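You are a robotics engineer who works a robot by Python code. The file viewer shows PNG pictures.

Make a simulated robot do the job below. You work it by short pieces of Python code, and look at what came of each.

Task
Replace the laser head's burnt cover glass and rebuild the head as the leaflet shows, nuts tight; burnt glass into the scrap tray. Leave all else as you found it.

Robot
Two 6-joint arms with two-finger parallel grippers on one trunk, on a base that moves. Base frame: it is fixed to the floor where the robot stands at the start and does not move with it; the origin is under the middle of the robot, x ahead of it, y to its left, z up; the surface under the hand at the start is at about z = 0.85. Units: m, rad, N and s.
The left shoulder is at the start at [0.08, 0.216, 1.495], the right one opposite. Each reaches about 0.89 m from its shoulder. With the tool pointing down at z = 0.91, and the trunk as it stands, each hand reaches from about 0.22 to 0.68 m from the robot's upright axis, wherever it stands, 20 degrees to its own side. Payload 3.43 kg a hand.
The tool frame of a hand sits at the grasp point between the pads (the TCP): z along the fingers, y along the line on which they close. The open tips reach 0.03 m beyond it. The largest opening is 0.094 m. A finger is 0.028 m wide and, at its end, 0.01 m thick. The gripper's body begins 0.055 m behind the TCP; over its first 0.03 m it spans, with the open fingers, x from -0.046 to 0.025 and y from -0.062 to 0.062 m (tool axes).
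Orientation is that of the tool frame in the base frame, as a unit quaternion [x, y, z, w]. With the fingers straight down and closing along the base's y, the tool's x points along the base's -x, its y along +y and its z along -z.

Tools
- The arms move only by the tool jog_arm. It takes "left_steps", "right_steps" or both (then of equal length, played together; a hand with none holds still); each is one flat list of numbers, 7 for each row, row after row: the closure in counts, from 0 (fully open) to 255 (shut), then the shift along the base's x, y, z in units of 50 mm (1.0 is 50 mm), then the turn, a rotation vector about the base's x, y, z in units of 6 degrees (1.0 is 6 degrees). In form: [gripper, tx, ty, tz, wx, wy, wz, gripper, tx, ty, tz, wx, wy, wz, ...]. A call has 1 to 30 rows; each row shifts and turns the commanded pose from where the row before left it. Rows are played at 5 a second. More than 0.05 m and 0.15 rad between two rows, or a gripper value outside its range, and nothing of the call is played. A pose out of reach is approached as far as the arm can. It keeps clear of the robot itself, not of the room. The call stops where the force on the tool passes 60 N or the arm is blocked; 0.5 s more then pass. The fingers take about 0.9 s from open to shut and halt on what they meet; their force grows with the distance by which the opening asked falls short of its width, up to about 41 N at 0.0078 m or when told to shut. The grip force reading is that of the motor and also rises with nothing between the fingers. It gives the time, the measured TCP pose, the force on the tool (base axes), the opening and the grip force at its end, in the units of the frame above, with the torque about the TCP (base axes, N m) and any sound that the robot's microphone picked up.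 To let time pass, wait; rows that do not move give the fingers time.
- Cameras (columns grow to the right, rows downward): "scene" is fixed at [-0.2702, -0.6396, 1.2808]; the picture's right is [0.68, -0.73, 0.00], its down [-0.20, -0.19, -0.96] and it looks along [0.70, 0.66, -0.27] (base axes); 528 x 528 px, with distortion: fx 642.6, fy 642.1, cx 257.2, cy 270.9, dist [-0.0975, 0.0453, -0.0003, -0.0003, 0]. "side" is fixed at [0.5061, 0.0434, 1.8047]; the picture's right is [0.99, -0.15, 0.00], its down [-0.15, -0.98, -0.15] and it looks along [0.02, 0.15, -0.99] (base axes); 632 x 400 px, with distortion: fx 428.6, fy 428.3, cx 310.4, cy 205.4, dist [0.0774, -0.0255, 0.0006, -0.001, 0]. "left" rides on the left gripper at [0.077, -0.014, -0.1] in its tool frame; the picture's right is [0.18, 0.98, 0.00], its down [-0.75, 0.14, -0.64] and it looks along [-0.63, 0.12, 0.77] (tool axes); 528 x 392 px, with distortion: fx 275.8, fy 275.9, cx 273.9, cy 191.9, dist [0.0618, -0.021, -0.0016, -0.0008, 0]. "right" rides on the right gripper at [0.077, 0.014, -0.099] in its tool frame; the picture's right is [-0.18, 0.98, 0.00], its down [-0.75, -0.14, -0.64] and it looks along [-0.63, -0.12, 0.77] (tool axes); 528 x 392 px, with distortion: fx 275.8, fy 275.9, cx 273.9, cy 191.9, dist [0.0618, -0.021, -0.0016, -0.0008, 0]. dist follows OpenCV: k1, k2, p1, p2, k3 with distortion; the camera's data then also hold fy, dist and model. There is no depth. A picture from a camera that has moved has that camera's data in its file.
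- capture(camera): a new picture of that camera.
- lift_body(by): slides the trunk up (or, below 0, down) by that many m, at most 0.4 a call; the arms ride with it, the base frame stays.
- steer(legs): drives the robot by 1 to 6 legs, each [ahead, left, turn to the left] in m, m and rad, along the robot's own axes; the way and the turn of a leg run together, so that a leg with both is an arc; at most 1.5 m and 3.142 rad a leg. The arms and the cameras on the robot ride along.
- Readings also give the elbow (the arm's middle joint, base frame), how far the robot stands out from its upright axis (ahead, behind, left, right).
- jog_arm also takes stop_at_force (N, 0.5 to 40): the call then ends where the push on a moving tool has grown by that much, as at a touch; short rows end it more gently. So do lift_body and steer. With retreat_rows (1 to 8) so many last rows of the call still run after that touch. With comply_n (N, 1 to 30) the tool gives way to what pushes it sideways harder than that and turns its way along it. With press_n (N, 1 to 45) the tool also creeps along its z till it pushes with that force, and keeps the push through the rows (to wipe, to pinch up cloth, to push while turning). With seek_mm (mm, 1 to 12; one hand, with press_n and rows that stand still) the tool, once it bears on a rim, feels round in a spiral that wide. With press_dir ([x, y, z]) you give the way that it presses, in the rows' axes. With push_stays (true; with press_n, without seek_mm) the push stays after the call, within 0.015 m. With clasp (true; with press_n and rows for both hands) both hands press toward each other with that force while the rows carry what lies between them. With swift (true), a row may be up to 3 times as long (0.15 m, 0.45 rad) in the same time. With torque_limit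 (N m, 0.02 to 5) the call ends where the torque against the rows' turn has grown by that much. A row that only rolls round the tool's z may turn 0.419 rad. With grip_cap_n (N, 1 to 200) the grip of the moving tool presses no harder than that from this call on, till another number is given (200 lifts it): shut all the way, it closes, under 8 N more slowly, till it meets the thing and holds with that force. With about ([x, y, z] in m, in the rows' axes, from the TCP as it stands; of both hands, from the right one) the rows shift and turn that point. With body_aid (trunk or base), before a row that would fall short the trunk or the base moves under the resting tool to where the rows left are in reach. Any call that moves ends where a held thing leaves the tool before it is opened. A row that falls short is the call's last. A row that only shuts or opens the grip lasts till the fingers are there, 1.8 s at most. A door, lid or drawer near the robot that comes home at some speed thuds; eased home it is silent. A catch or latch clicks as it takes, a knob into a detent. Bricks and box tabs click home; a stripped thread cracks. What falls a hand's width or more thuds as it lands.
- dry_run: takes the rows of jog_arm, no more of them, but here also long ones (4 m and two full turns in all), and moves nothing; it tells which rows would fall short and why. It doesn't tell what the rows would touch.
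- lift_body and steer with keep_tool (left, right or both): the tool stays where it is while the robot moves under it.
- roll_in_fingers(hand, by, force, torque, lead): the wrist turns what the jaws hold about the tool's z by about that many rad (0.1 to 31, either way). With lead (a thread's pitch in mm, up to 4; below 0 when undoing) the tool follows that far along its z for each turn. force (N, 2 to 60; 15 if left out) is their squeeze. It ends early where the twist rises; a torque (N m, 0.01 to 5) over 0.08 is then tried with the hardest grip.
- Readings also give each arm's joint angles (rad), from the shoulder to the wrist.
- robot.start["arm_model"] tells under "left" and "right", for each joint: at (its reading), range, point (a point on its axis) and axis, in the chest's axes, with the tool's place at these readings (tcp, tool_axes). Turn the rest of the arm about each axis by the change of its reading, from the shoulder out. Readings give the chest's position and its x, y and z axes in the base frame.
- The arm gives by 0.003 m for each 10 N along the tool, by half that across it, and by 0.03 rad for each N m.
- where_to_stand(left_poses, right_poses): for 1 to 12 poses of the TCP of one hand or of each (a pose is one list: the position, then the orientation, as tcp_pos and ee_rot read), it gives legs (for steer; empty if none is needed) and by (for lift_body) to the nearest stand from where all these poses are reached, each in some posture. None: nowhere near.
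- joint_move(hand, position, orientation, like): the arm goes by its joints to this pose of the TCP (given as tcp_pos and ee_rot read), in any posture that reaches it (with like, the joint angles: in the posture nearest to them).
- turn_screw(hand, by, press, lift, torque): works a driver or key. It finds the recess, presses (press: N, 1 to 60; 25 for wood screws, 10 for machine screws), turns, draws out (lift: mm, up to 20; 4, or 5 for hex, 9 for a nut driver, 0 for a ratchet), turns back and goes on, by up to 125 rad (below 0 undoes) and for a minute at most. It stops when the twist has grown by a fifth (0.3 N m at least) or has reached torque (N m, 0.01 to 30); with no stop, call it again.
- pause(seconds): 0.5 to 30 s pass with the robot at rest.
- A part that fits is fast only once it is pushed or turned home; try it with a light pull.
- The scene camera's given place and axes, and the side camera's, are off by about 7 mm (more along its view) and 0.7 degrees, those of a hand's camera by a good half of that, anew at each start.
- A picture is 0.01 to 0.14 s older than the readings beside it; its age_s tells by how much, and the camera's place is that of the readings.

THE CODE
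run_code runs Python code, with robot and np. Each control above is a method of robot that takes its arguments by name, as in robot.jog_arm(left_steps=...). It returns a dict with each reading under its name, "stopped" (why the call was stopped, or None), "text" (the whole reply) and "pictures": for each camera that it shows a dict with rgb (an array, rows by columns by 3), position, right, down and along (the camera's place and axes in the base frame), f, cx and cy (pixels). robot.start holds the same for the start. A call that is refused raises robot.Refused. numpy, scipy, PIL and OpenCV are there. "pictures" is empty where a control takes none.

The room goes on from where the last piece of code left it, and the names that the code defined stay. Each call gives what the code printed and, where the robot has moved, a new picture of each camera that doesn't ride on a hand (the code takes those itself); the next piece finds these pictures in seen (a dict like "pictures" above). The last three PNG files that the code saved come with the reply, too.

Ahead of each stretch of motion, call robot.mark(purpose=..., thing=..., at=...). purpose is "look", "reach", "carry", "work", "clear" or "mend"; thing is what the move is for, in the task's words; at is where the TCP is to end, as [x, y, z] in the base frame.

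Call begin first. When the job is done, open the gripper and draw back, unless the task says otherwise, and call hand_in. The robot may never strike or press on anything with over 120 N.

Request:
begin()

```text
The code runs in /workdir/runs/start0.
time_s: 0.0
left_tcp_pos: [0.4915, 0.4067, 0.9985]
left_ee_rot: [0.0, 1.0, 0.0, 0.0]
left_contact_force: [-0.3, -0.3, 0.4]
left_wrist_torque: [0.04, 0.02, 0.01]
left_width: 0.094
left_grip_force: 0.0
left_joint angles: [0.436, 0.284, 0.0, 1.552, 0.0, -1.838, -0.436]
left_elbow: [0.2053, 0.2744, 1.1564]
right_tcp_pos: [0.6307, -0.097, 1.1333]
right_ee_rot: [0.001, 1.0, 0.0, 0.0]
right_contact_force: [-0.8, 0.5, 0.5]
right_wrist_torque: [-0.01, 0.01, -0.02]
right_width: 0.0939
right_grip_force: 0.0
right_joint angles: [-0.215, 0.691, 0.0, 1.312, 0.0, -2.004, 0.215]
right_elbow: [0.3332, -0.1588, 1.2388]
trunk travel left (down, up): [-0.826, 0.014]
robot x, y, heading: [-0.0013, -0.0045, 0.0]
stands out: [0.678, 0.332, 0.469, 0.304]
chest position: [-0.0001, 0.0011, 1.4938]
chest axes: [[1.0, 0.0, -0.0003], [0.0, 1.0, -0.0001], [0.0003, 0.0001, 1.0]]
at 0 s; pictures: scene, side
```

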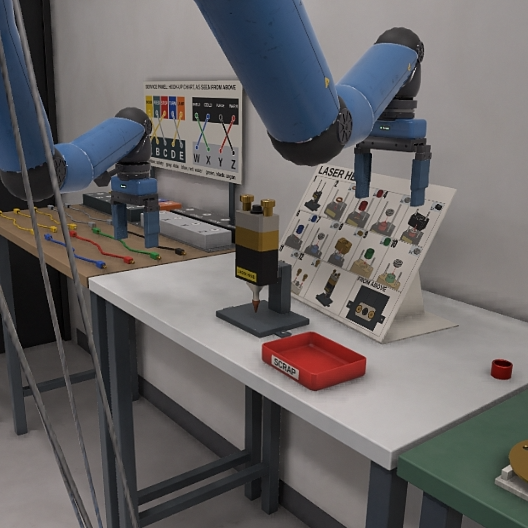

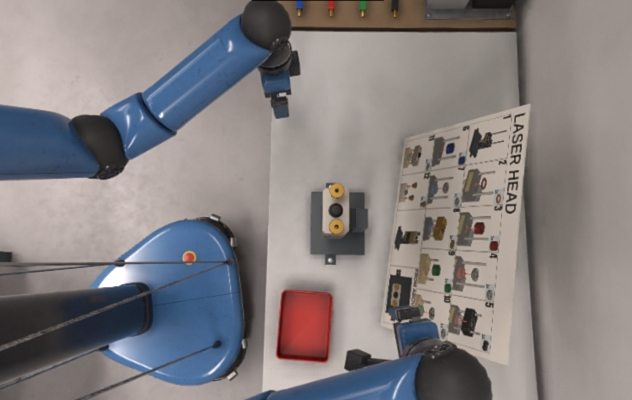

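```python
from PIL import Image
import cv2, os
print(os.getcwd())
print(robot.start.keys())
print(robot.start['text'])
pics={}
for c in ['scene','side','left','right']:
    r=robot.capture(camera=c)
    p=r['pictures'][c]; pics[c]=p
    print(c,{k:v for k,v in p.items() if k!='rgb'})
    Image.fromarray(p['rgb']).save(f'{c}0.png')
def crop(p,box,s,name):
    im=Image.fromarray(p['rgb'] if isinstance(p,dict) else p).crop(box)
    im=im.resize((int(im.width*s),int(im.height*s)),Image.LANCZOS); im.save(name)
crop(pics['left'],(0,0,528,392),2,'a.png')
crop(pics['right'],(0,0,528,392),2,'b.png')
crop(pics['scene'],(200,140,470,400),4,'c.png')
```

```text
/workdir/runs/start0
dict_keys(['stopped', 'text', 'time_s', 'left_tcp_pos', 'left_ee_rot', 'left_contact_force', 'left_wrist_torque', 'left_width', 'left_grip_force', 'left_joint angles', 'left_elbow', 'right_tcp_pos', 'right_ee_rot', 'right_contact_force', 'right_wrist_torque', 'right_width', 'right_grip_force', 'right_joint angles', 'right_elbow', 'trunk travel left (down, up)', 'robot x, y, heading', 'stands out', 'chest position', 'chest axes', 'pictures', 'arm_model'])
time_s: 0.0
left_tcp_pos: [0.4915, 0.4067, 0.9985]
left_ee_rot: [0.0, 1.0, 0.0, 0.0]
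left_contact_force: [-0.3, -0.3, 0.4]
left_wrist_torque: [0.04, 0.02, 0.01]
left_width: 0.094
left_grip_force: 0.0
left_joint angles: [0.436, 0.284, 0.0, 1.552, 0.0, -1.838, -0.436]
left_elbow: [0.2053, 0.2744, 1.1564]
right_tcp_pos: [0.6307, -0.097, 1.1333]
right_ee_rot: [0.001, 1.0, 0.0, 0.0]
right_contact_force: [-0.8, 0.5, 0.5]
right_wrist_torque: [-0.01, 0.01, -0.02]
right_width: 0.0939
right_grip_force: 0.0
right_joint angles: [-0.215, 0.691, 0.0, 1.312, 0.0, -2.004, 0.215]
right_elbow: [0.3332, -0.1588, 1.2388]
trunk travel left (down, up): [-0.826, 0.014]
robot x, y, heading: [-0.0013, -0.0045, 0.0]
stands out: [0.678, 0.332, 0.469, 0.304]
chest position: [-0.0001, 0.0011, 1.4938]
chest axes: [[1.0, 0.0, -0.0003], [0.0, 1.0, -0.0001], [0.0003, 0.0001, 1.0]]
scene {'position': array([-0.2702, -0.6396,  1.2808]), 'right': array([ 0.6834, -0.7301,  0.    ]), 'down': array([-0.2002, -0.1874, -0.9617]), 'along': array([ 0.7021,  0.6572, -0.2742]), 'f': 642.6, 'cx': 257.2, 'cy': 270.9, 'fy': 642.1, 'dist': array([-0.0975,  0.0453, -0.0003, -0.0003,  0.    ]), 'model': 'radial', 'age_s': 0.029}
side {'position': array([0.5061, 0.0434, 1.8047]), 'right': array([ 0.989 , -0.1481,  0.    ]), 'down': array([-0.1464, -0.9773, -0.1531]), 'along': array([ 0.0227,  0.1514, -0.9882]), 'f': 428.6, 'cx': 310.4, 'cy': 205.4, 'fy': 428.3, 'dist': array([ 0.0774, -0.0255,  0.0006, -0.001 ,  0.    ]), 'model': 'radial', 'age_s': 0.021}
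left {'position': array([0.4141, 0.3922, 1.0992]), 'right': array([-0.1849,  0.9828, -0.001 ]), 'down': array([0.754 , 0.1424, 0.6413]), 'along': array([ 0.6303,  0.1178, -0.7674]), 'f': 275.8, 'cx': 273.9, 'cy': 191.9, 'fy': 275.9, 'dist': array([ 0.0618, -0.021 , -0.0016, -0.0008,  0.    ]), 'model': 'radial', 'age_s': 0.027}
right {'position': array([ 0.5538, -0.0815,  1.2325]), 'right': array([ 1.844e-01,  9.828e-01, -6.000e-04]), 'down': array([ 0.7531, -0.1408,  0.6427]), 'along': array([ 0.6315, -0.1189, -0.7662]), 'f': 275.8, 'cx': 273.9, 'cy': 191.9, 'fy': 275.9, 'dist': array([ 0.0618, -0.021 , -0.0016, -0.0008,  0.    ]), 'model': 'radial', 'age_s': 0.043}
at 0 s; pictures: a.png, b.png, c.png
```

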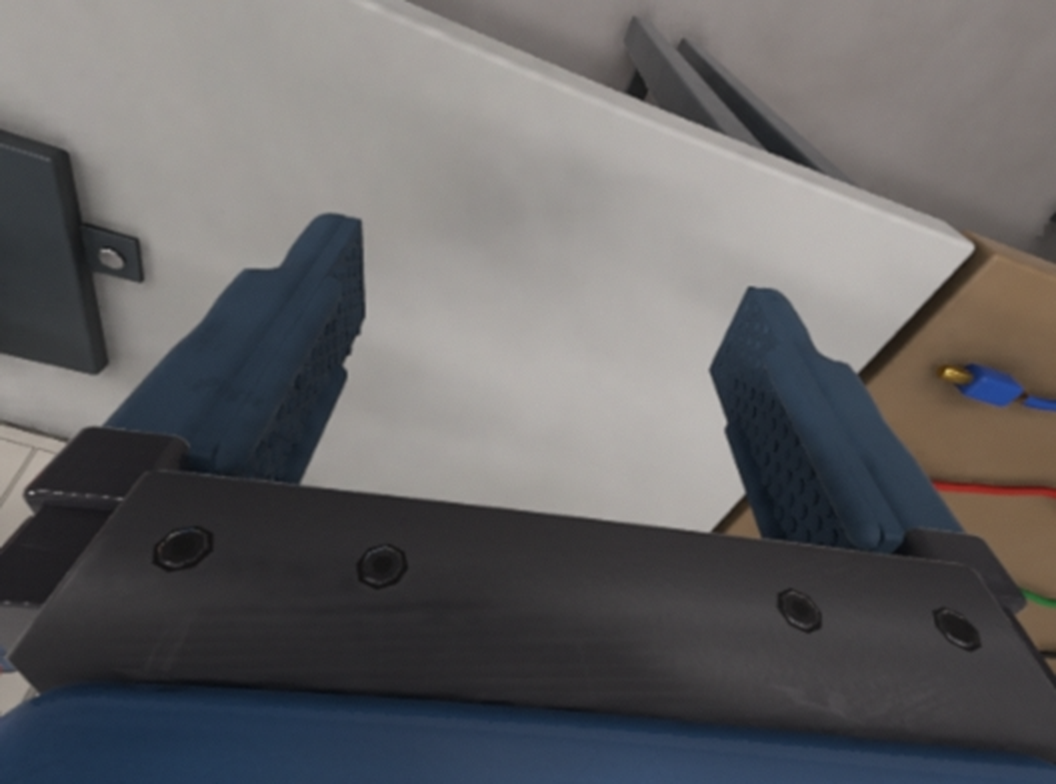

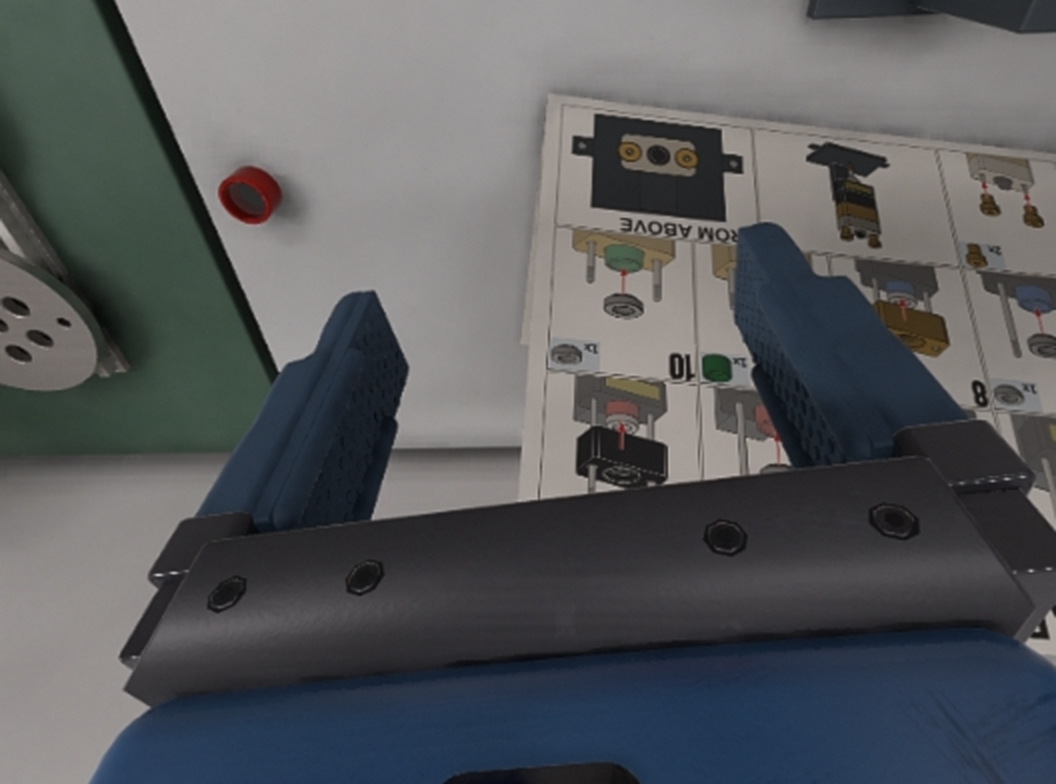

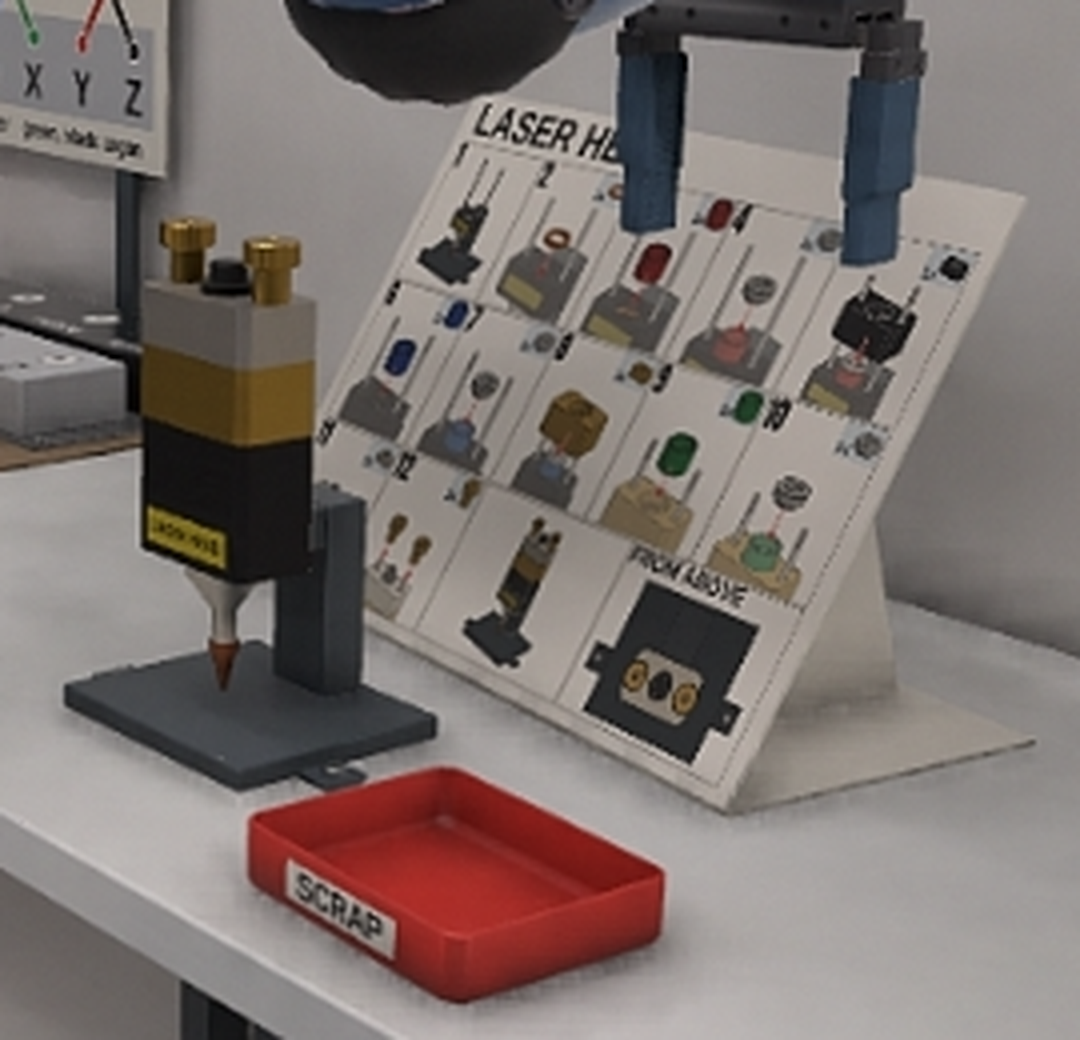

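```python
im=Image.fromarray(pics['side']['rgb']).crop((370,95,545,375)).rotate(90,expand=True)
im=im.resize((im.width*5,im.height*5),Image.LANCZOS); im.save('a.png')
im=Image.fromarray(pics['right']['rgb']).crop((250,30,528,260)).rotate(180,expand=True)
im=im.resize((im.width*4,im.height*4),Image.LANCZOS); im.save('b.png')
crop(pics['side'],(260,160,400,370),5,'c.png')
```

```text
at 0 s; pictures: a.png, b.png, c.png
```

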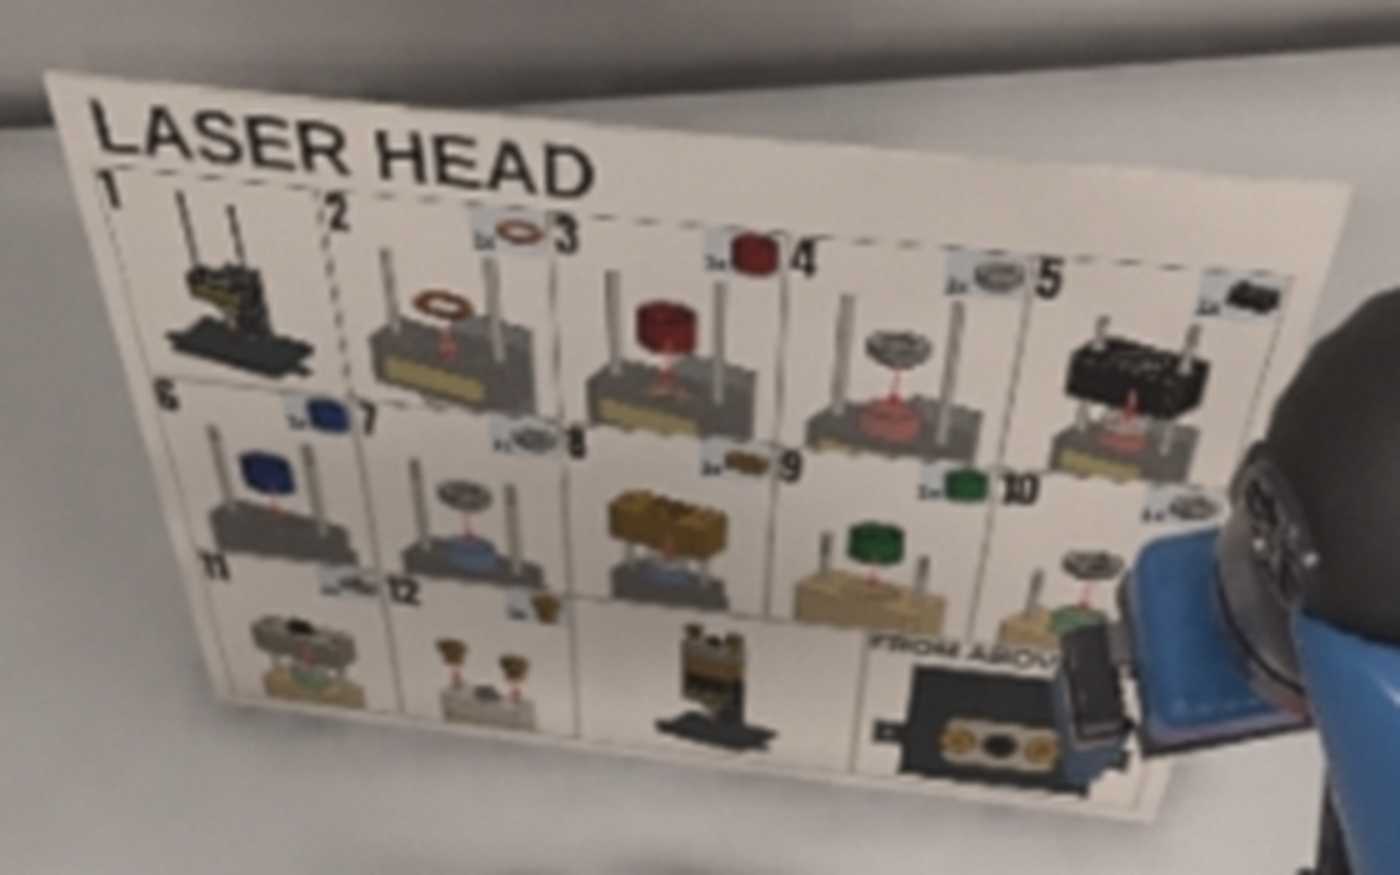

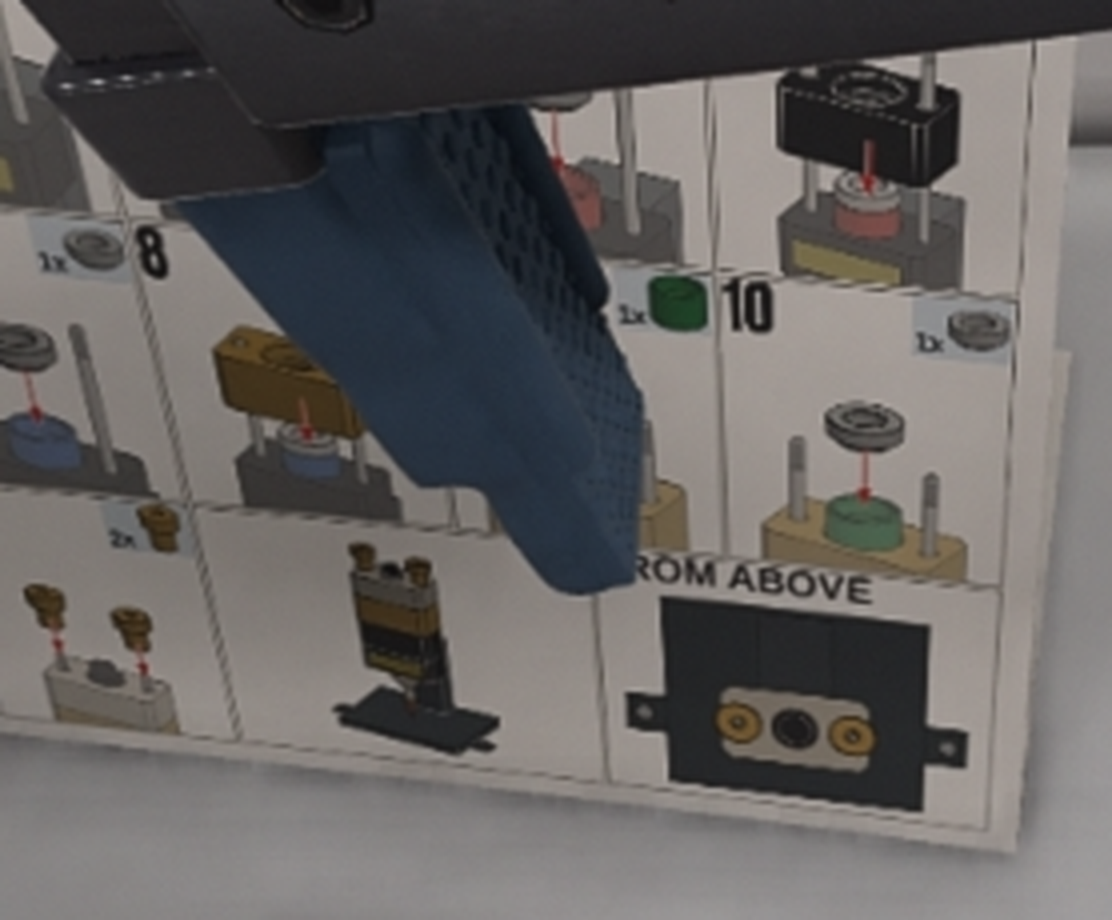

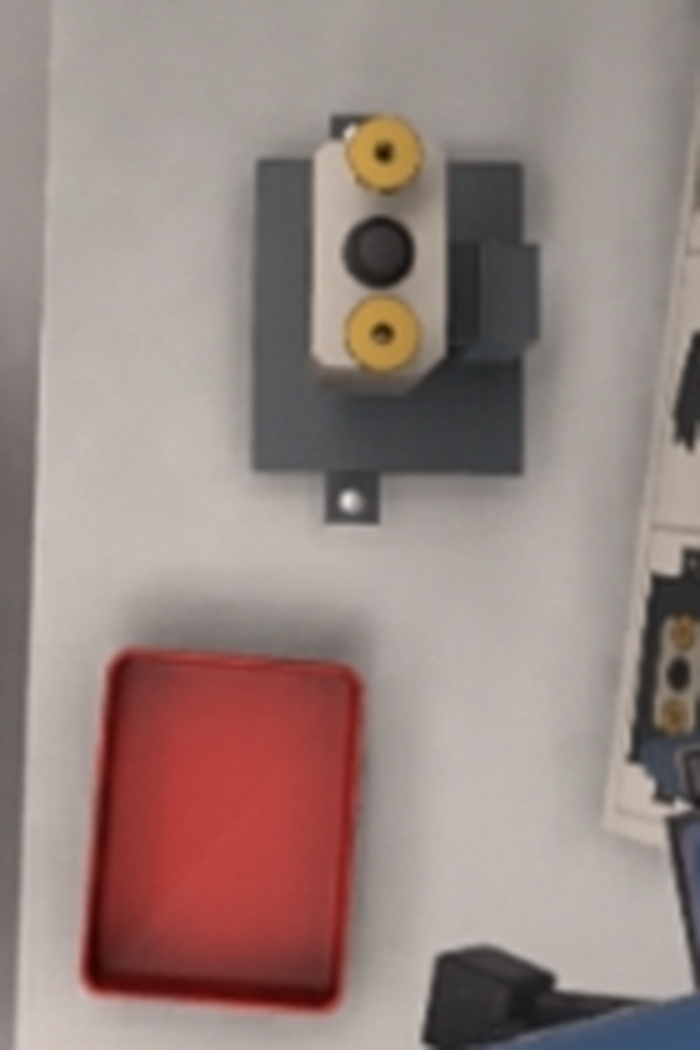

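```python
from scipy.spatial.transform import Rotation as Rot
np.set_printoptions(precision=4,suppress=True,linewidth=160)
def Kof(p): return np.array([[p['f'],0,p['cx']],[0,p.get('fy',p['f']),p['cy']],[0,0,1.]])
def Rof(p):
    R=np.array([p['right'],p['down'],p['along']],float)
    U,_,V=np.linalg.svd(R); return U@V
def ray(p,uv):
    n=cv2.undistortPointsIter(np.array([[uv]],float),Kof(p),np.array(p['dist'],float),None,None,(3,50,1e-9))[0,0]
    d=Rof(p).T@np.array([n[0],n[1],1.]); return np.array(p['position'],float),d/np.linalg.norm(d)
def onz(p,uv,z):
    o,d=ray(p,uv); return o+d*(z-o[2])/d[2]
def proj(p,X):
    X=np.atleast_2d(np.array(X,float)); Xc=(X-p['position'])@Rof(p).T
    uv,_=cv2.projectPoints(Xc,np.zeros(3),np.zeros(3),Kof(p),np.array(p['dist'],float)); return uv[:,0,:]
def tri(*obs):
    A=np.zeros((3,3));b=np.zeros(3);rs=[]
    for p,uv in obs:
        o,d=ray(p,uv);M=np.eye(3)-np.outer(d,d);A+=M;b+=M@o;rs.append((o,d))
    X=np.linalg.solve(A,b)
    return X,[round(float(np.linalg.norm(np.cross(X-o,d))),4) for o,d in rs]
def uc(box,s,uv): return (box[0]+(uv[0]+.5)/s-.5, box[1]+(uv[1]+.5)/s-.5)
S,D,L,Rr=pics['scene'],pics['side'],pics['left'],pics['right']
bs=(200,140);bd=(260,160)
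print('nutL',tri((S,uc(bs,4,(188,222))),(D,uc(bd,5,(384,152)))))
print('nutR',tri((S,uc(bs,4,(272,241))),(D,uc(bd,5,(383,333)))))
print('knob',tri((S,uc(bs,4,(227,262))),(D,uc(bd,5,(381,249)))))
print('screwR',tri((S,uc(bs,4,(338,772))),(D,uc(bd,5,(351,500)))))
print('screwL',tri((L,uc((0,0),2,(111,258))),(D,uc(bd,5,(353,134)))))
print('plate near right',tri((S,uc(bs,4,(237,772))),(D,uc(bd,5,(252,469)))))
print('plate near left',tri((S,uc(bs,4,(65,685))),(D,uc(bd,5,(257,160)))))
print('plate far right',tri((S,uc(bs,4,(437,716))),(D,uc(bd,5,(524,470)))))
print('newglass',tri((S,(502,363)),(Rr,uc((0,0),2,(245,199)))))
for n,uv in dict(a=(110,650),b=(366,668),c=(340,1010),d=(80,992)).items(): print('tray',onz(D,uc(bd,5,uv),0.88))
for uv in [(272,130),(262,390),(300,31),(515,33),(535,390),(405,138),(381,324)]: print(uv,onz(D,uv,0.85))
print('leaf top r',tri((S,uc(bs,4,(1027,197))),(D,(508,365))))
print(robot.start['arm_model'])
```

```text
nutL (array([0.5696, 0.1724, 1.0921]), [0.0004, 0.0004])
nutR (array([0.5597, 0.1117, 1.0916]), [0.0003, 0.0003])
knob (array([0.5642, 0.1421, 1.0779]), [0.0009, 0.0009])
screwR (array([0.552 , 0.0635, 0.857 ]), [0.0001, 0.0001])
screwL (array([0.5745, 0.2212, 0.8644]), [0.004, 0.004])
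plate near right (array([0.51  , 0.0842, 0.8635]), [0.0018, 0.0018])
plate near left (array([0.5325, 0.219 , 0.8658]), [0.0016, 0.0016])
plate far right (array([0.6277, 0.0659, 0.8629]), [0.0012, 0.0012])
newglass (array([ 0.6567, -0.299 ,  0.8736]), [0.0033, 0.0033])
tray [0.4406 0.0161 0.88  ]
tray [ 0.5463 -0.0073  0.88  ]
tray [ 0.5143 -0.1403  0.88  ]
tray [ 0.41   -0.1175  0.88  ]
(272, 130) [0.4665 0.3773 0.85  ]
(262, 390) [ 0.3707 -0.1806  0.85  ]
(300, 31) [0.5659 0.6085 0.85  ]
(515, 33) [1.0634 0.5236 0.85  ]
(535, 390) [ 0.9286 -0.2592  0.85  ]
(405, 138) [0.7664 0.3127 0.85  ]
(381, 324) [ 0.6398 -0.0876  0.85  ]
leaf top r (array([ 0.7807, -0.1355,  1.1138]), [0.0008, 0.0008])
{'left': {'at': [0.43563, 0.28501, 0.0, 1.55195, 0.0, -1.83696, -0.43581], 'range': [[-1.8675, 1.8675], [-1.15192, 2.16421], [0.0, 0.0], [0.03491, 2.56563], [-2.86234, 2.86234], [-2.00713, 2.00713], [-3.00197, 3.00197]], 'point': [[0.0796, 0.2155, 0.1021], [0.0796, 0.2155, 0.0002], [0.1073, 0.2284, -0.1041], [0.2043, 0.2736, -0.3371], [0.302, 0.319, -0.3461], [0.4908, 0.407, -0.2892], [0.4909, 0.407, -0.3592]], 'axis': [[-0.0003, -0.0001, 1.0], [0.4221, -0.9066, 0.0001], [0.0, 0.0, 0.0], [0.4221, -0.9066, 0.0001], [-0.8745, -0.4072, -0.2634], [0.4221, -0.9066, 0.0], [-0.0003, -0.0001, 1.0]], 'slides': [False, False, False, False, False, False, False], 'tcp': [0.4909, 0.407, -0.4942], 'tool_axes': [[-1.0, 0.0, -0.0003], [0.0, 1.0, 0.0001], [0.0003, 0.0001, -1.0]]}, 'right': {'at': [-0.21433, 0.69132, 0.0, 1.31319, -0.00017, -2.00451, 0.21415], 'range': [[-1.8675, 1.8675], [-1.15192, 2.16421], [0.0, 0.0], [0.03491, 2.56563], [-2.86234, 2.86234], [-2.00713, 2.00713], [-3.00197, 3.00197]], 'point': [[0.0796, -0.2157, 0.1021], [0.0796, -0.2157, 0.0002], [0.1473, -0.201, -0.0835], [0.3333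, -0.1605, -0.2554], [0.4386, -0.1376, -0.2462], [0.63, -0.0959, -0.1554], [0.6301, -0.0959, -0.2254]], 'axis': [[0.0003, 0.0001, -1.0], [0.2127, -0.9771, 0.0], [0.0, 0.0, 0.0], [0.2127, -0.9771, 0.0], [0.8865, 0.1929, 0.4205], [0.2126, -0.9771, 0.0001], [0.0004, 0.0, -1.0]], 'slides': [False, False, False, False, False, False, False], 'tcp': [0.6301, -0.0959, -0.3604], 'tool_axes': [[-1.0, -0.0001, -0.0004], [-0.0001, 1.0, 0.0], [0.0004, 0.0, -1.0]]}}
at 0 s; pictures: none, as the robot has not moved
```

```python
H=np.array([0.5645,0.142]); ang=np.radians(-9.3)
V=np.array([np.cos(ang),np.sin(ang),0]); U=np.array([-np.sin(ang),np.cos(ang),0]); Z=np.array([0,0,1.])
def W(v,u,z): return np.array([H[0],H[1],0])+v*V+u*U+z*Z
def VU(X): d=np.array(X)-W(0,0,0); return np.array([d@V,d@U,d[2]])
for uv in [(57,2),(100,100),(137,186)]: print('right edge',VU(onz(Rr,uv,0.85)))
for uv in [(392,449),(527,386),(90,280)]: print('scene edge',VU(onz(S,uv,0.85)))
for uv in [(382,343),(458,325)]: print('leaflet foot',VU(onz(S,uv,0.85)))
print(VU(onz(Rr,(274,47),0.85)))
def overlay(p,box,s,polys,name):
    im=Image.fromarray(p['rgb']).crop(box); im=np.array(im.resize((int(im.width*s),int(im.height*s)),Image.BICUBIC))
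    for P in polys:
        q=(proj(p,P)-np.array(box[:2])+.5)*s-.5
        cv2.polylines(im,[np.round(q*16).astype(np.int32)],False,(0,255,0),1,cv2.LINE_AA,4)
    if name: Image.fromarray(im).save(name)
    return im
def circ(c,r,n=48): t=np.linspace(0,2*np.pi,n); return np.array(c)+np.c_[r*np.cos(t),r*np.sin(t),0*t]
def rect(z,a=.023,b=.040,c=.004,v=0,u=0): return np.array([W(v+x,u+y,z) for x,y in [(-a,-b+c),(-a+c,-b),(a-c,-b),(a,-b+c),(a,b-c),(a-c,b),(-a+c,b),(-a,b-c),(-a,-b+c)]])
polys=[rect(z) for z in (1.066,1.039,1.002,0.941)]+[circ(W(0,s*.031,z),.0125) for s in(1,-1) for z in (1.092,1.082)]+[circ(W(0,0,1.079),.008)]
a=overlay(S,(220,185,300,295),9,polys,None);b=overlay(S,(220,185,300,295),9,[],None)
Image.fromarray(np.hstack([a,b])).save('a.png')
a=overlay(S,(335,70,445,215),6,[],None);b=overlay(S,(85,115,195,260),6,[],None)
Image.fromarray(np.hstack([a,b])).save('b.png')
crop(D,(230,0,330,130),7,'c.png')
r0=robot.start
def Rdown(yaw): return Rot.from_rotvec([0,0,yaw])*Rot.from_quat([0,1,0,0])
YAW=ang+np.pi/2
def dry(pts,yaw=YAW):
    p=np.array(r0['right_tcp_pos']);rows=[];y=0
    for q in pts:
        rows+=[0,*((q-p)/.05),0,0,np.degrees(yaw-y)/6];p=q;y=yaw
    print(robot.dry_run(right_steps=rows)['text'])
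dry([W(0,-.031,1.15),W(0,.031,1.15),W(0,0,1.17),W(0,0,.995),W(0,0,1.14),W(-.085,-.345,.885),W(.075,-.345,.885),W(.05,-.2,.885),W(.162,-.42,.885)])
```

```text
right edge [ 0.0646 -0.4657  0.85  ]
right edge [ 0.175  -0.4671  0.85  ]
right edge [ 0.3276 -0.4697  0.85  ]
scene edge [-0.1369 -0.4537  0.85  ]
scene edge [ 0.1596 -0.4649  0.85  ]
scene edge [-0.1337  0.4682  0.85  ]
leaflet foot [ 0.1157 -0.2102  0.85  ]
leaflet foot [ 0.2977 -0.2397  0.85  ]
[ 0.1116 -0.2243  0.85  ]
right hand would fall short: row 1, 9 (row 1: joint 5 at its end (1 is at the shoulder); short by 0.184 m and 1.187 rad; the last pose is in reach with the trunk moved by -0.15 m; with body_aid the robot looks for a place from which the rows are in reach)
at 0 s; pictures: scene, side, a.png, b.png, c.png
```

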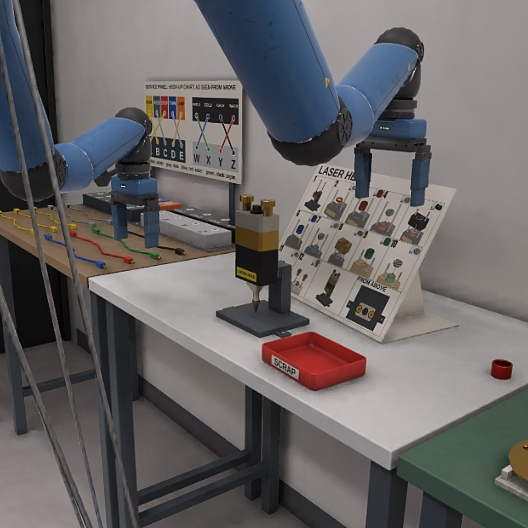

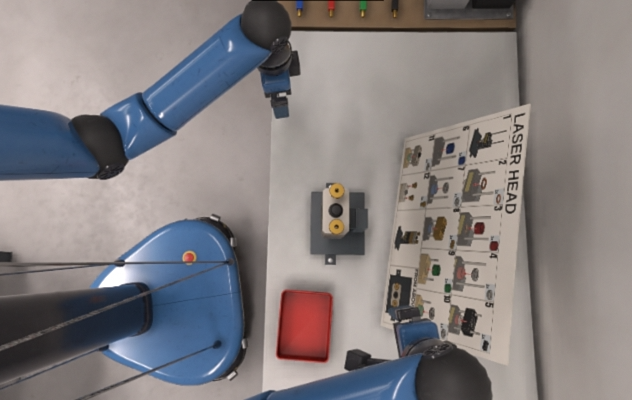

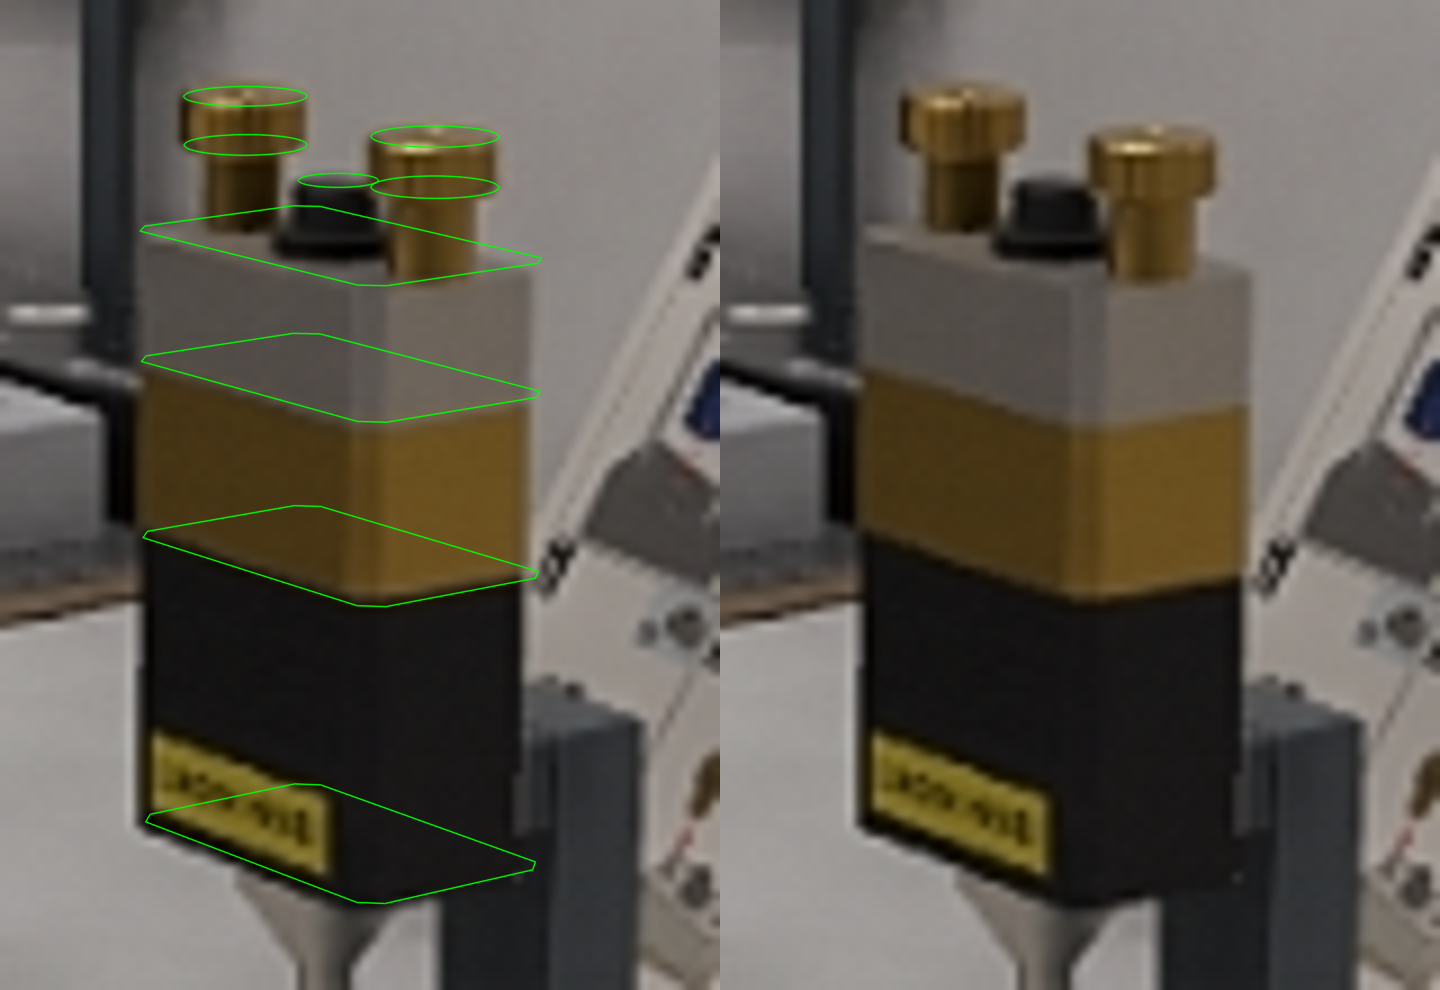

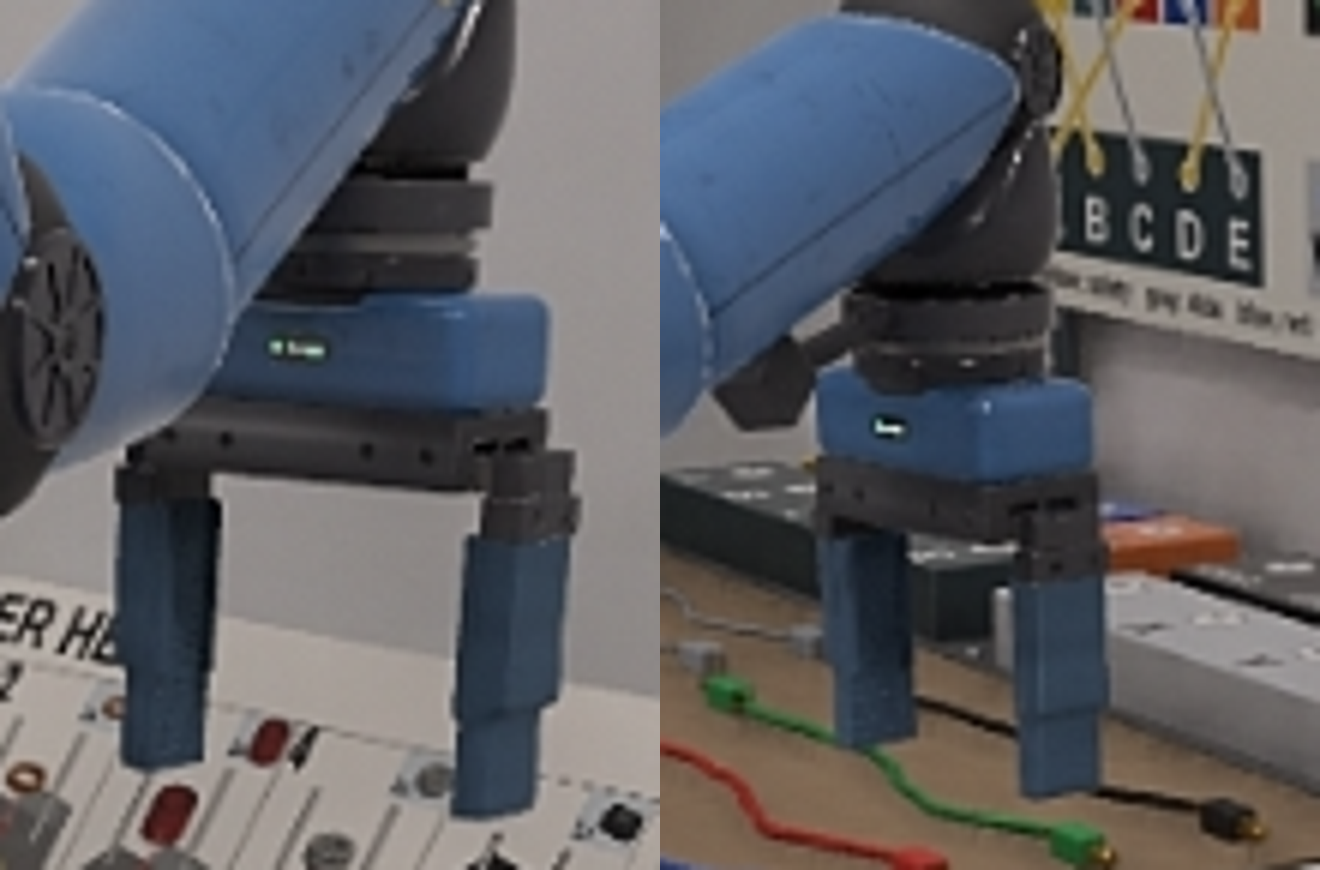

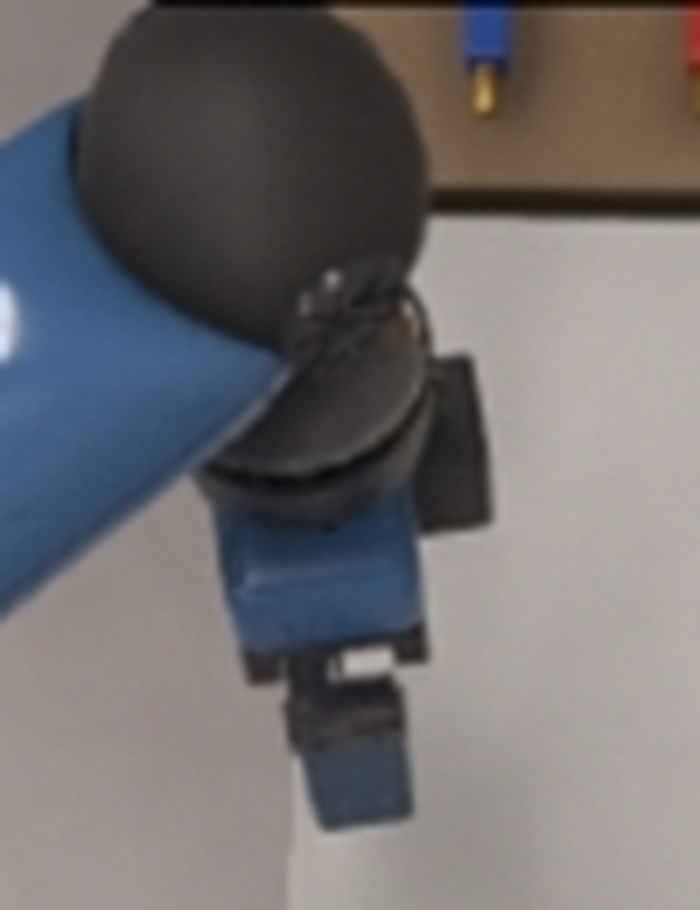

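```python
def toolpts(r,P,h='right'):
    return np.array(r[h+'_tcp_pos'])+Rot.from_quat(r[h+'_ee_rot']).apply(np.array(P,float))
def fingers(r,h='right'):
    w=r[h+'_width']/2;out=[]
    for s in(1,-1):
        out.append(toolpts(r,[(-.014,s*w,.03),(.014,s*w,.03),(.014,s*(w+.01),.03),(-.014,s*(w+.01),.03),(-.014,s*w,.03)],h))
    out.append(toolpts(r,[(-.025,-.062,-.055),(.025,-.062,-.055),(.025,.062,-.055),(-.025,.062,-.055),(-.025,-.062,-.055)],h))
    return out
a=overlay(S,(335,110,445,215),6,fingers(r0),None);b=overlay(S,(85,155,195,260),6,fingers(r0,'left'),None)
Image.fromarray(np.hstack([a,b])).save('a.png')
overlay(Rr,(50,80,528,360),3,fingers(r0),'b.png')
a=overlay(D,(250,50,320,130),9,fingers(r0,'left'),None);b=overlay(D,(375,290,445,370),9,fingers(r0),None)
Image.fromarray(np.hstack([a,b])).save('c.png')
```

```text
at 0 s; pictures: a.png, b.png, c.png
```

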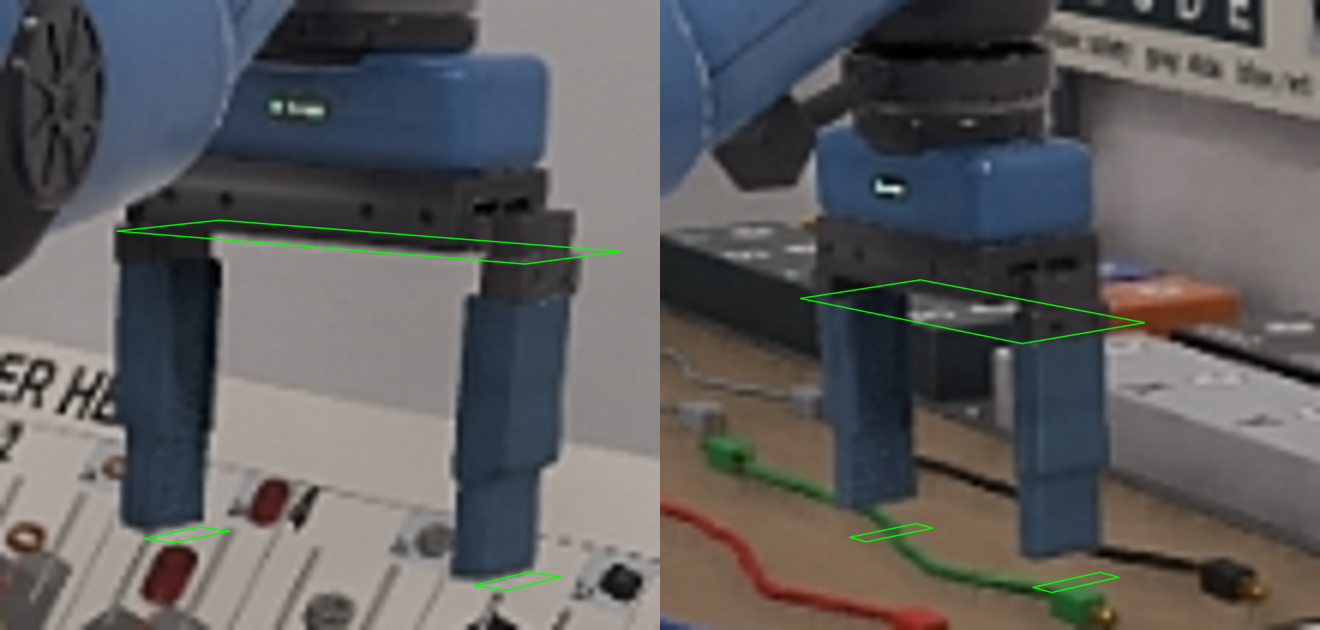

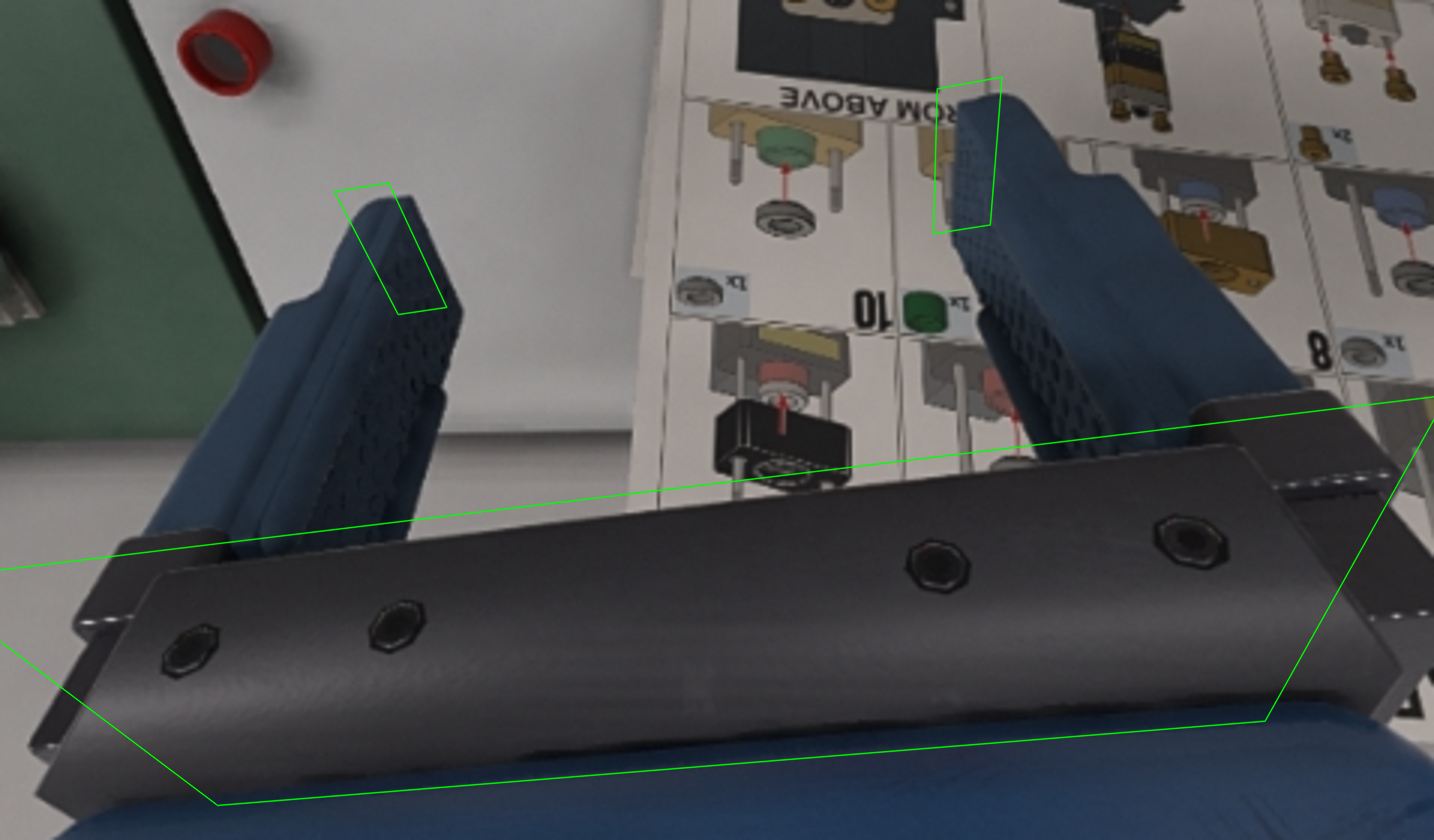

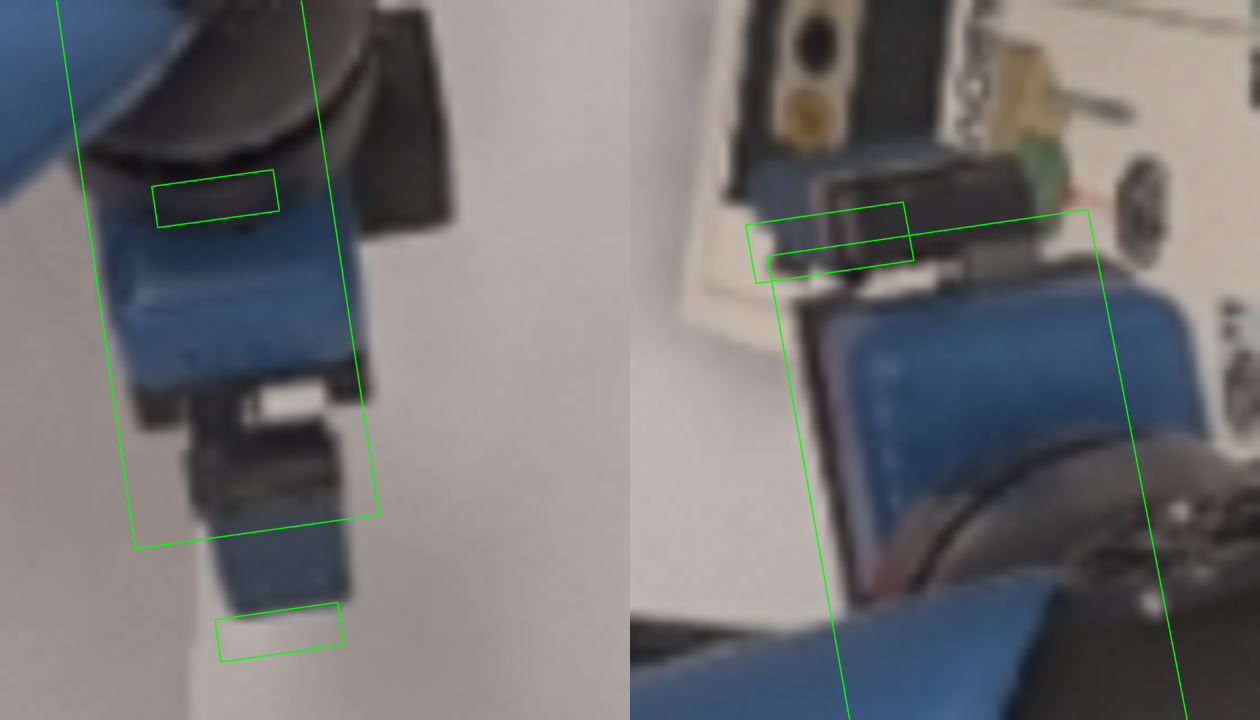

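```python
from scipy.spatial.transform import Slerp
H=np.array([0.563,0.134])
st={'r':robot.start,'g':0,'cp':np.array(robot.start['right_tcp_pos']),'cR':Rot.from_quat(robot.start['right_ee_rot'])}
def cnt(w): return float(np.clip(round(255*(1-w/.094)),0,255))
def show(r):
    st['r']=r
    R=Rot.from_quat(r['right_ee_rot']); e=(R*Rdown(YAW).inv()).as_rotvec()
    print('t',r['time_s'],'stop',r['stopped'],'pos',np.array(r['right_tcp_pos']),'vu',VU(r['right_tcp_pos']),'rot',e,'F',r['right_contact_force'],'T',r['right_wrist_torque'],'w',r['right_width'],'gf',r['right_grip_force'],'chest',r['chest position'])
    extra=[l for l in r['text'].split('\n') if not l.startswith(('time_s','left_','right_','trunk','robot x','stands','chest'))]
    if extra: print('   ',extra)
    return r
def pos(): return np.array(st['r']['right_tcp_pos'])
def ori(): return Rot.from_quat(st['r']['right_ee_rot'])
def rounded(pts,rad):
    pts=[np.array(p,float) for p in pts]; out=[pts[0]]
    for i in range(1,len(pts)-1):
        a,b,c=pts[i-1:i+2]; la,lc=np.linalg.norm(a-b),np.linalg.norm(c-b)
        rr=rad[i-1] if np.ndim(rad) else rad
        p=b+(a-b)/la*min(rr,la*(.5 if i>1 else .95)); q=b+(c-b)/lc*min(rr,lc*(.5 if i<len(pts)-2 else .95))
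        for t in np.linspace(0,1,14): out.append((1-t)**2*p+2*t*(1-t)*b+t*t*q)
    out.append(pts[-1]); return np.array(out)
def mkrows(pts,R1=None,g=None,speed=.15,rad=.04,gwin=(0,.3),rwin=(0,1),n=None,p0=None,R0=None):
    p0=pos() if p0 is None else p0; R0=ori() if R0 is None else R0
    P=rounded([p0]+list(pts),rad); s=np.r_[0,np.cumsum(np.linalg.norm(np.diff(P,axis=0),axis=1))]
    rv=np.zeros(3) if R1 is None else (R1*R0.inv()).as_rotvec()
    if n is None: n=int(np.clip(max(np.ceil(s[-1]/speed*5),np.ceil(np.linalg.norm(rv)/(rwin[1]-rwin[0])/.09)),2,30))
    t=np.linspace(0,1,n+1); f=t*t*(3-2*t)
    Q=np.c_[[np.interp(f*s[-1],s,P[:,k]) for k in range(3)]].T
    fr=np.clip((f-rwin[0])/(rwin[1]-rwin[0]),0,1)
    g0=st['g']; g=g0 if g is None else g; rows=[]
    for i in range(n):
        gi=g if f[i+1]>=gwin[0] else g0
        rows+=[float(gi),*((Q[i+1]-Q[i])/.05),*(np.degrees(rv*(fr[i+1]-fr[i]))/6)]
    return [float(x) for x in rows],g
def go(pts,R1=None,g=None,speed=.15,rad=.04,gwin=(0,.3),rwin=(0,1),n=None,check=True,tail=0,**kw):
    rows,g=mkrows(pts,R1,g,speed,rad,gwin,rwin,n)
    if check:
        t=robot.dry_run(right_steps=rows)['text']
        if 'would fall short' in t: raise Exception(t)
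    rows+=[g,0,0,0,0,0,0]*tail
    r=robot.jog_arm(right_steps=rows,**kw); st['g']=g
    return show(r)
shots={}
def shot(name,cams=('right','scene','side')):
    d={'r':st['r']}
    for c in cams: d[c]=robot.capture(camera=c)['pictures'][c]
    shots[name]=d; return d
tgt=W(0,-.031,1.14)
robot.mark(purpose='reach',thing='right nut',at=list(W(0,-.031,1.105)))
rows,_=mkrows([np.array([.635,.01,1.145]),tgt],Rdown(YAW),rad=.1)
print(robot.dry_run(right_steps=rows)['text'])
go([np.array([.635,.01,1.145]),tgt],Rdown(YAW),g=cnt(.045),rad=.1)
d=shot('aboveR')
crop(d['right'],(0,0,528,392),2.5,'a.png')
```

```text
every row is in reach
t 3.6 stop None pos [0.558  0.1048 1.14  ] vu [-0.0002 -0.0296  1.14  ] rot [-0.0028  0.0002  0.0038] F [0.5, -0.1, -0.9] T [-0.03, -0.04, 0.03] w 0.0451 gf 0.0 chest [-0.0001, 0.0011, 1.4938]
    ["right joints allow a turn about the tool's z of: [3.84, -2.094]"]
at 4 s; pictures: scene, side, a.png
```

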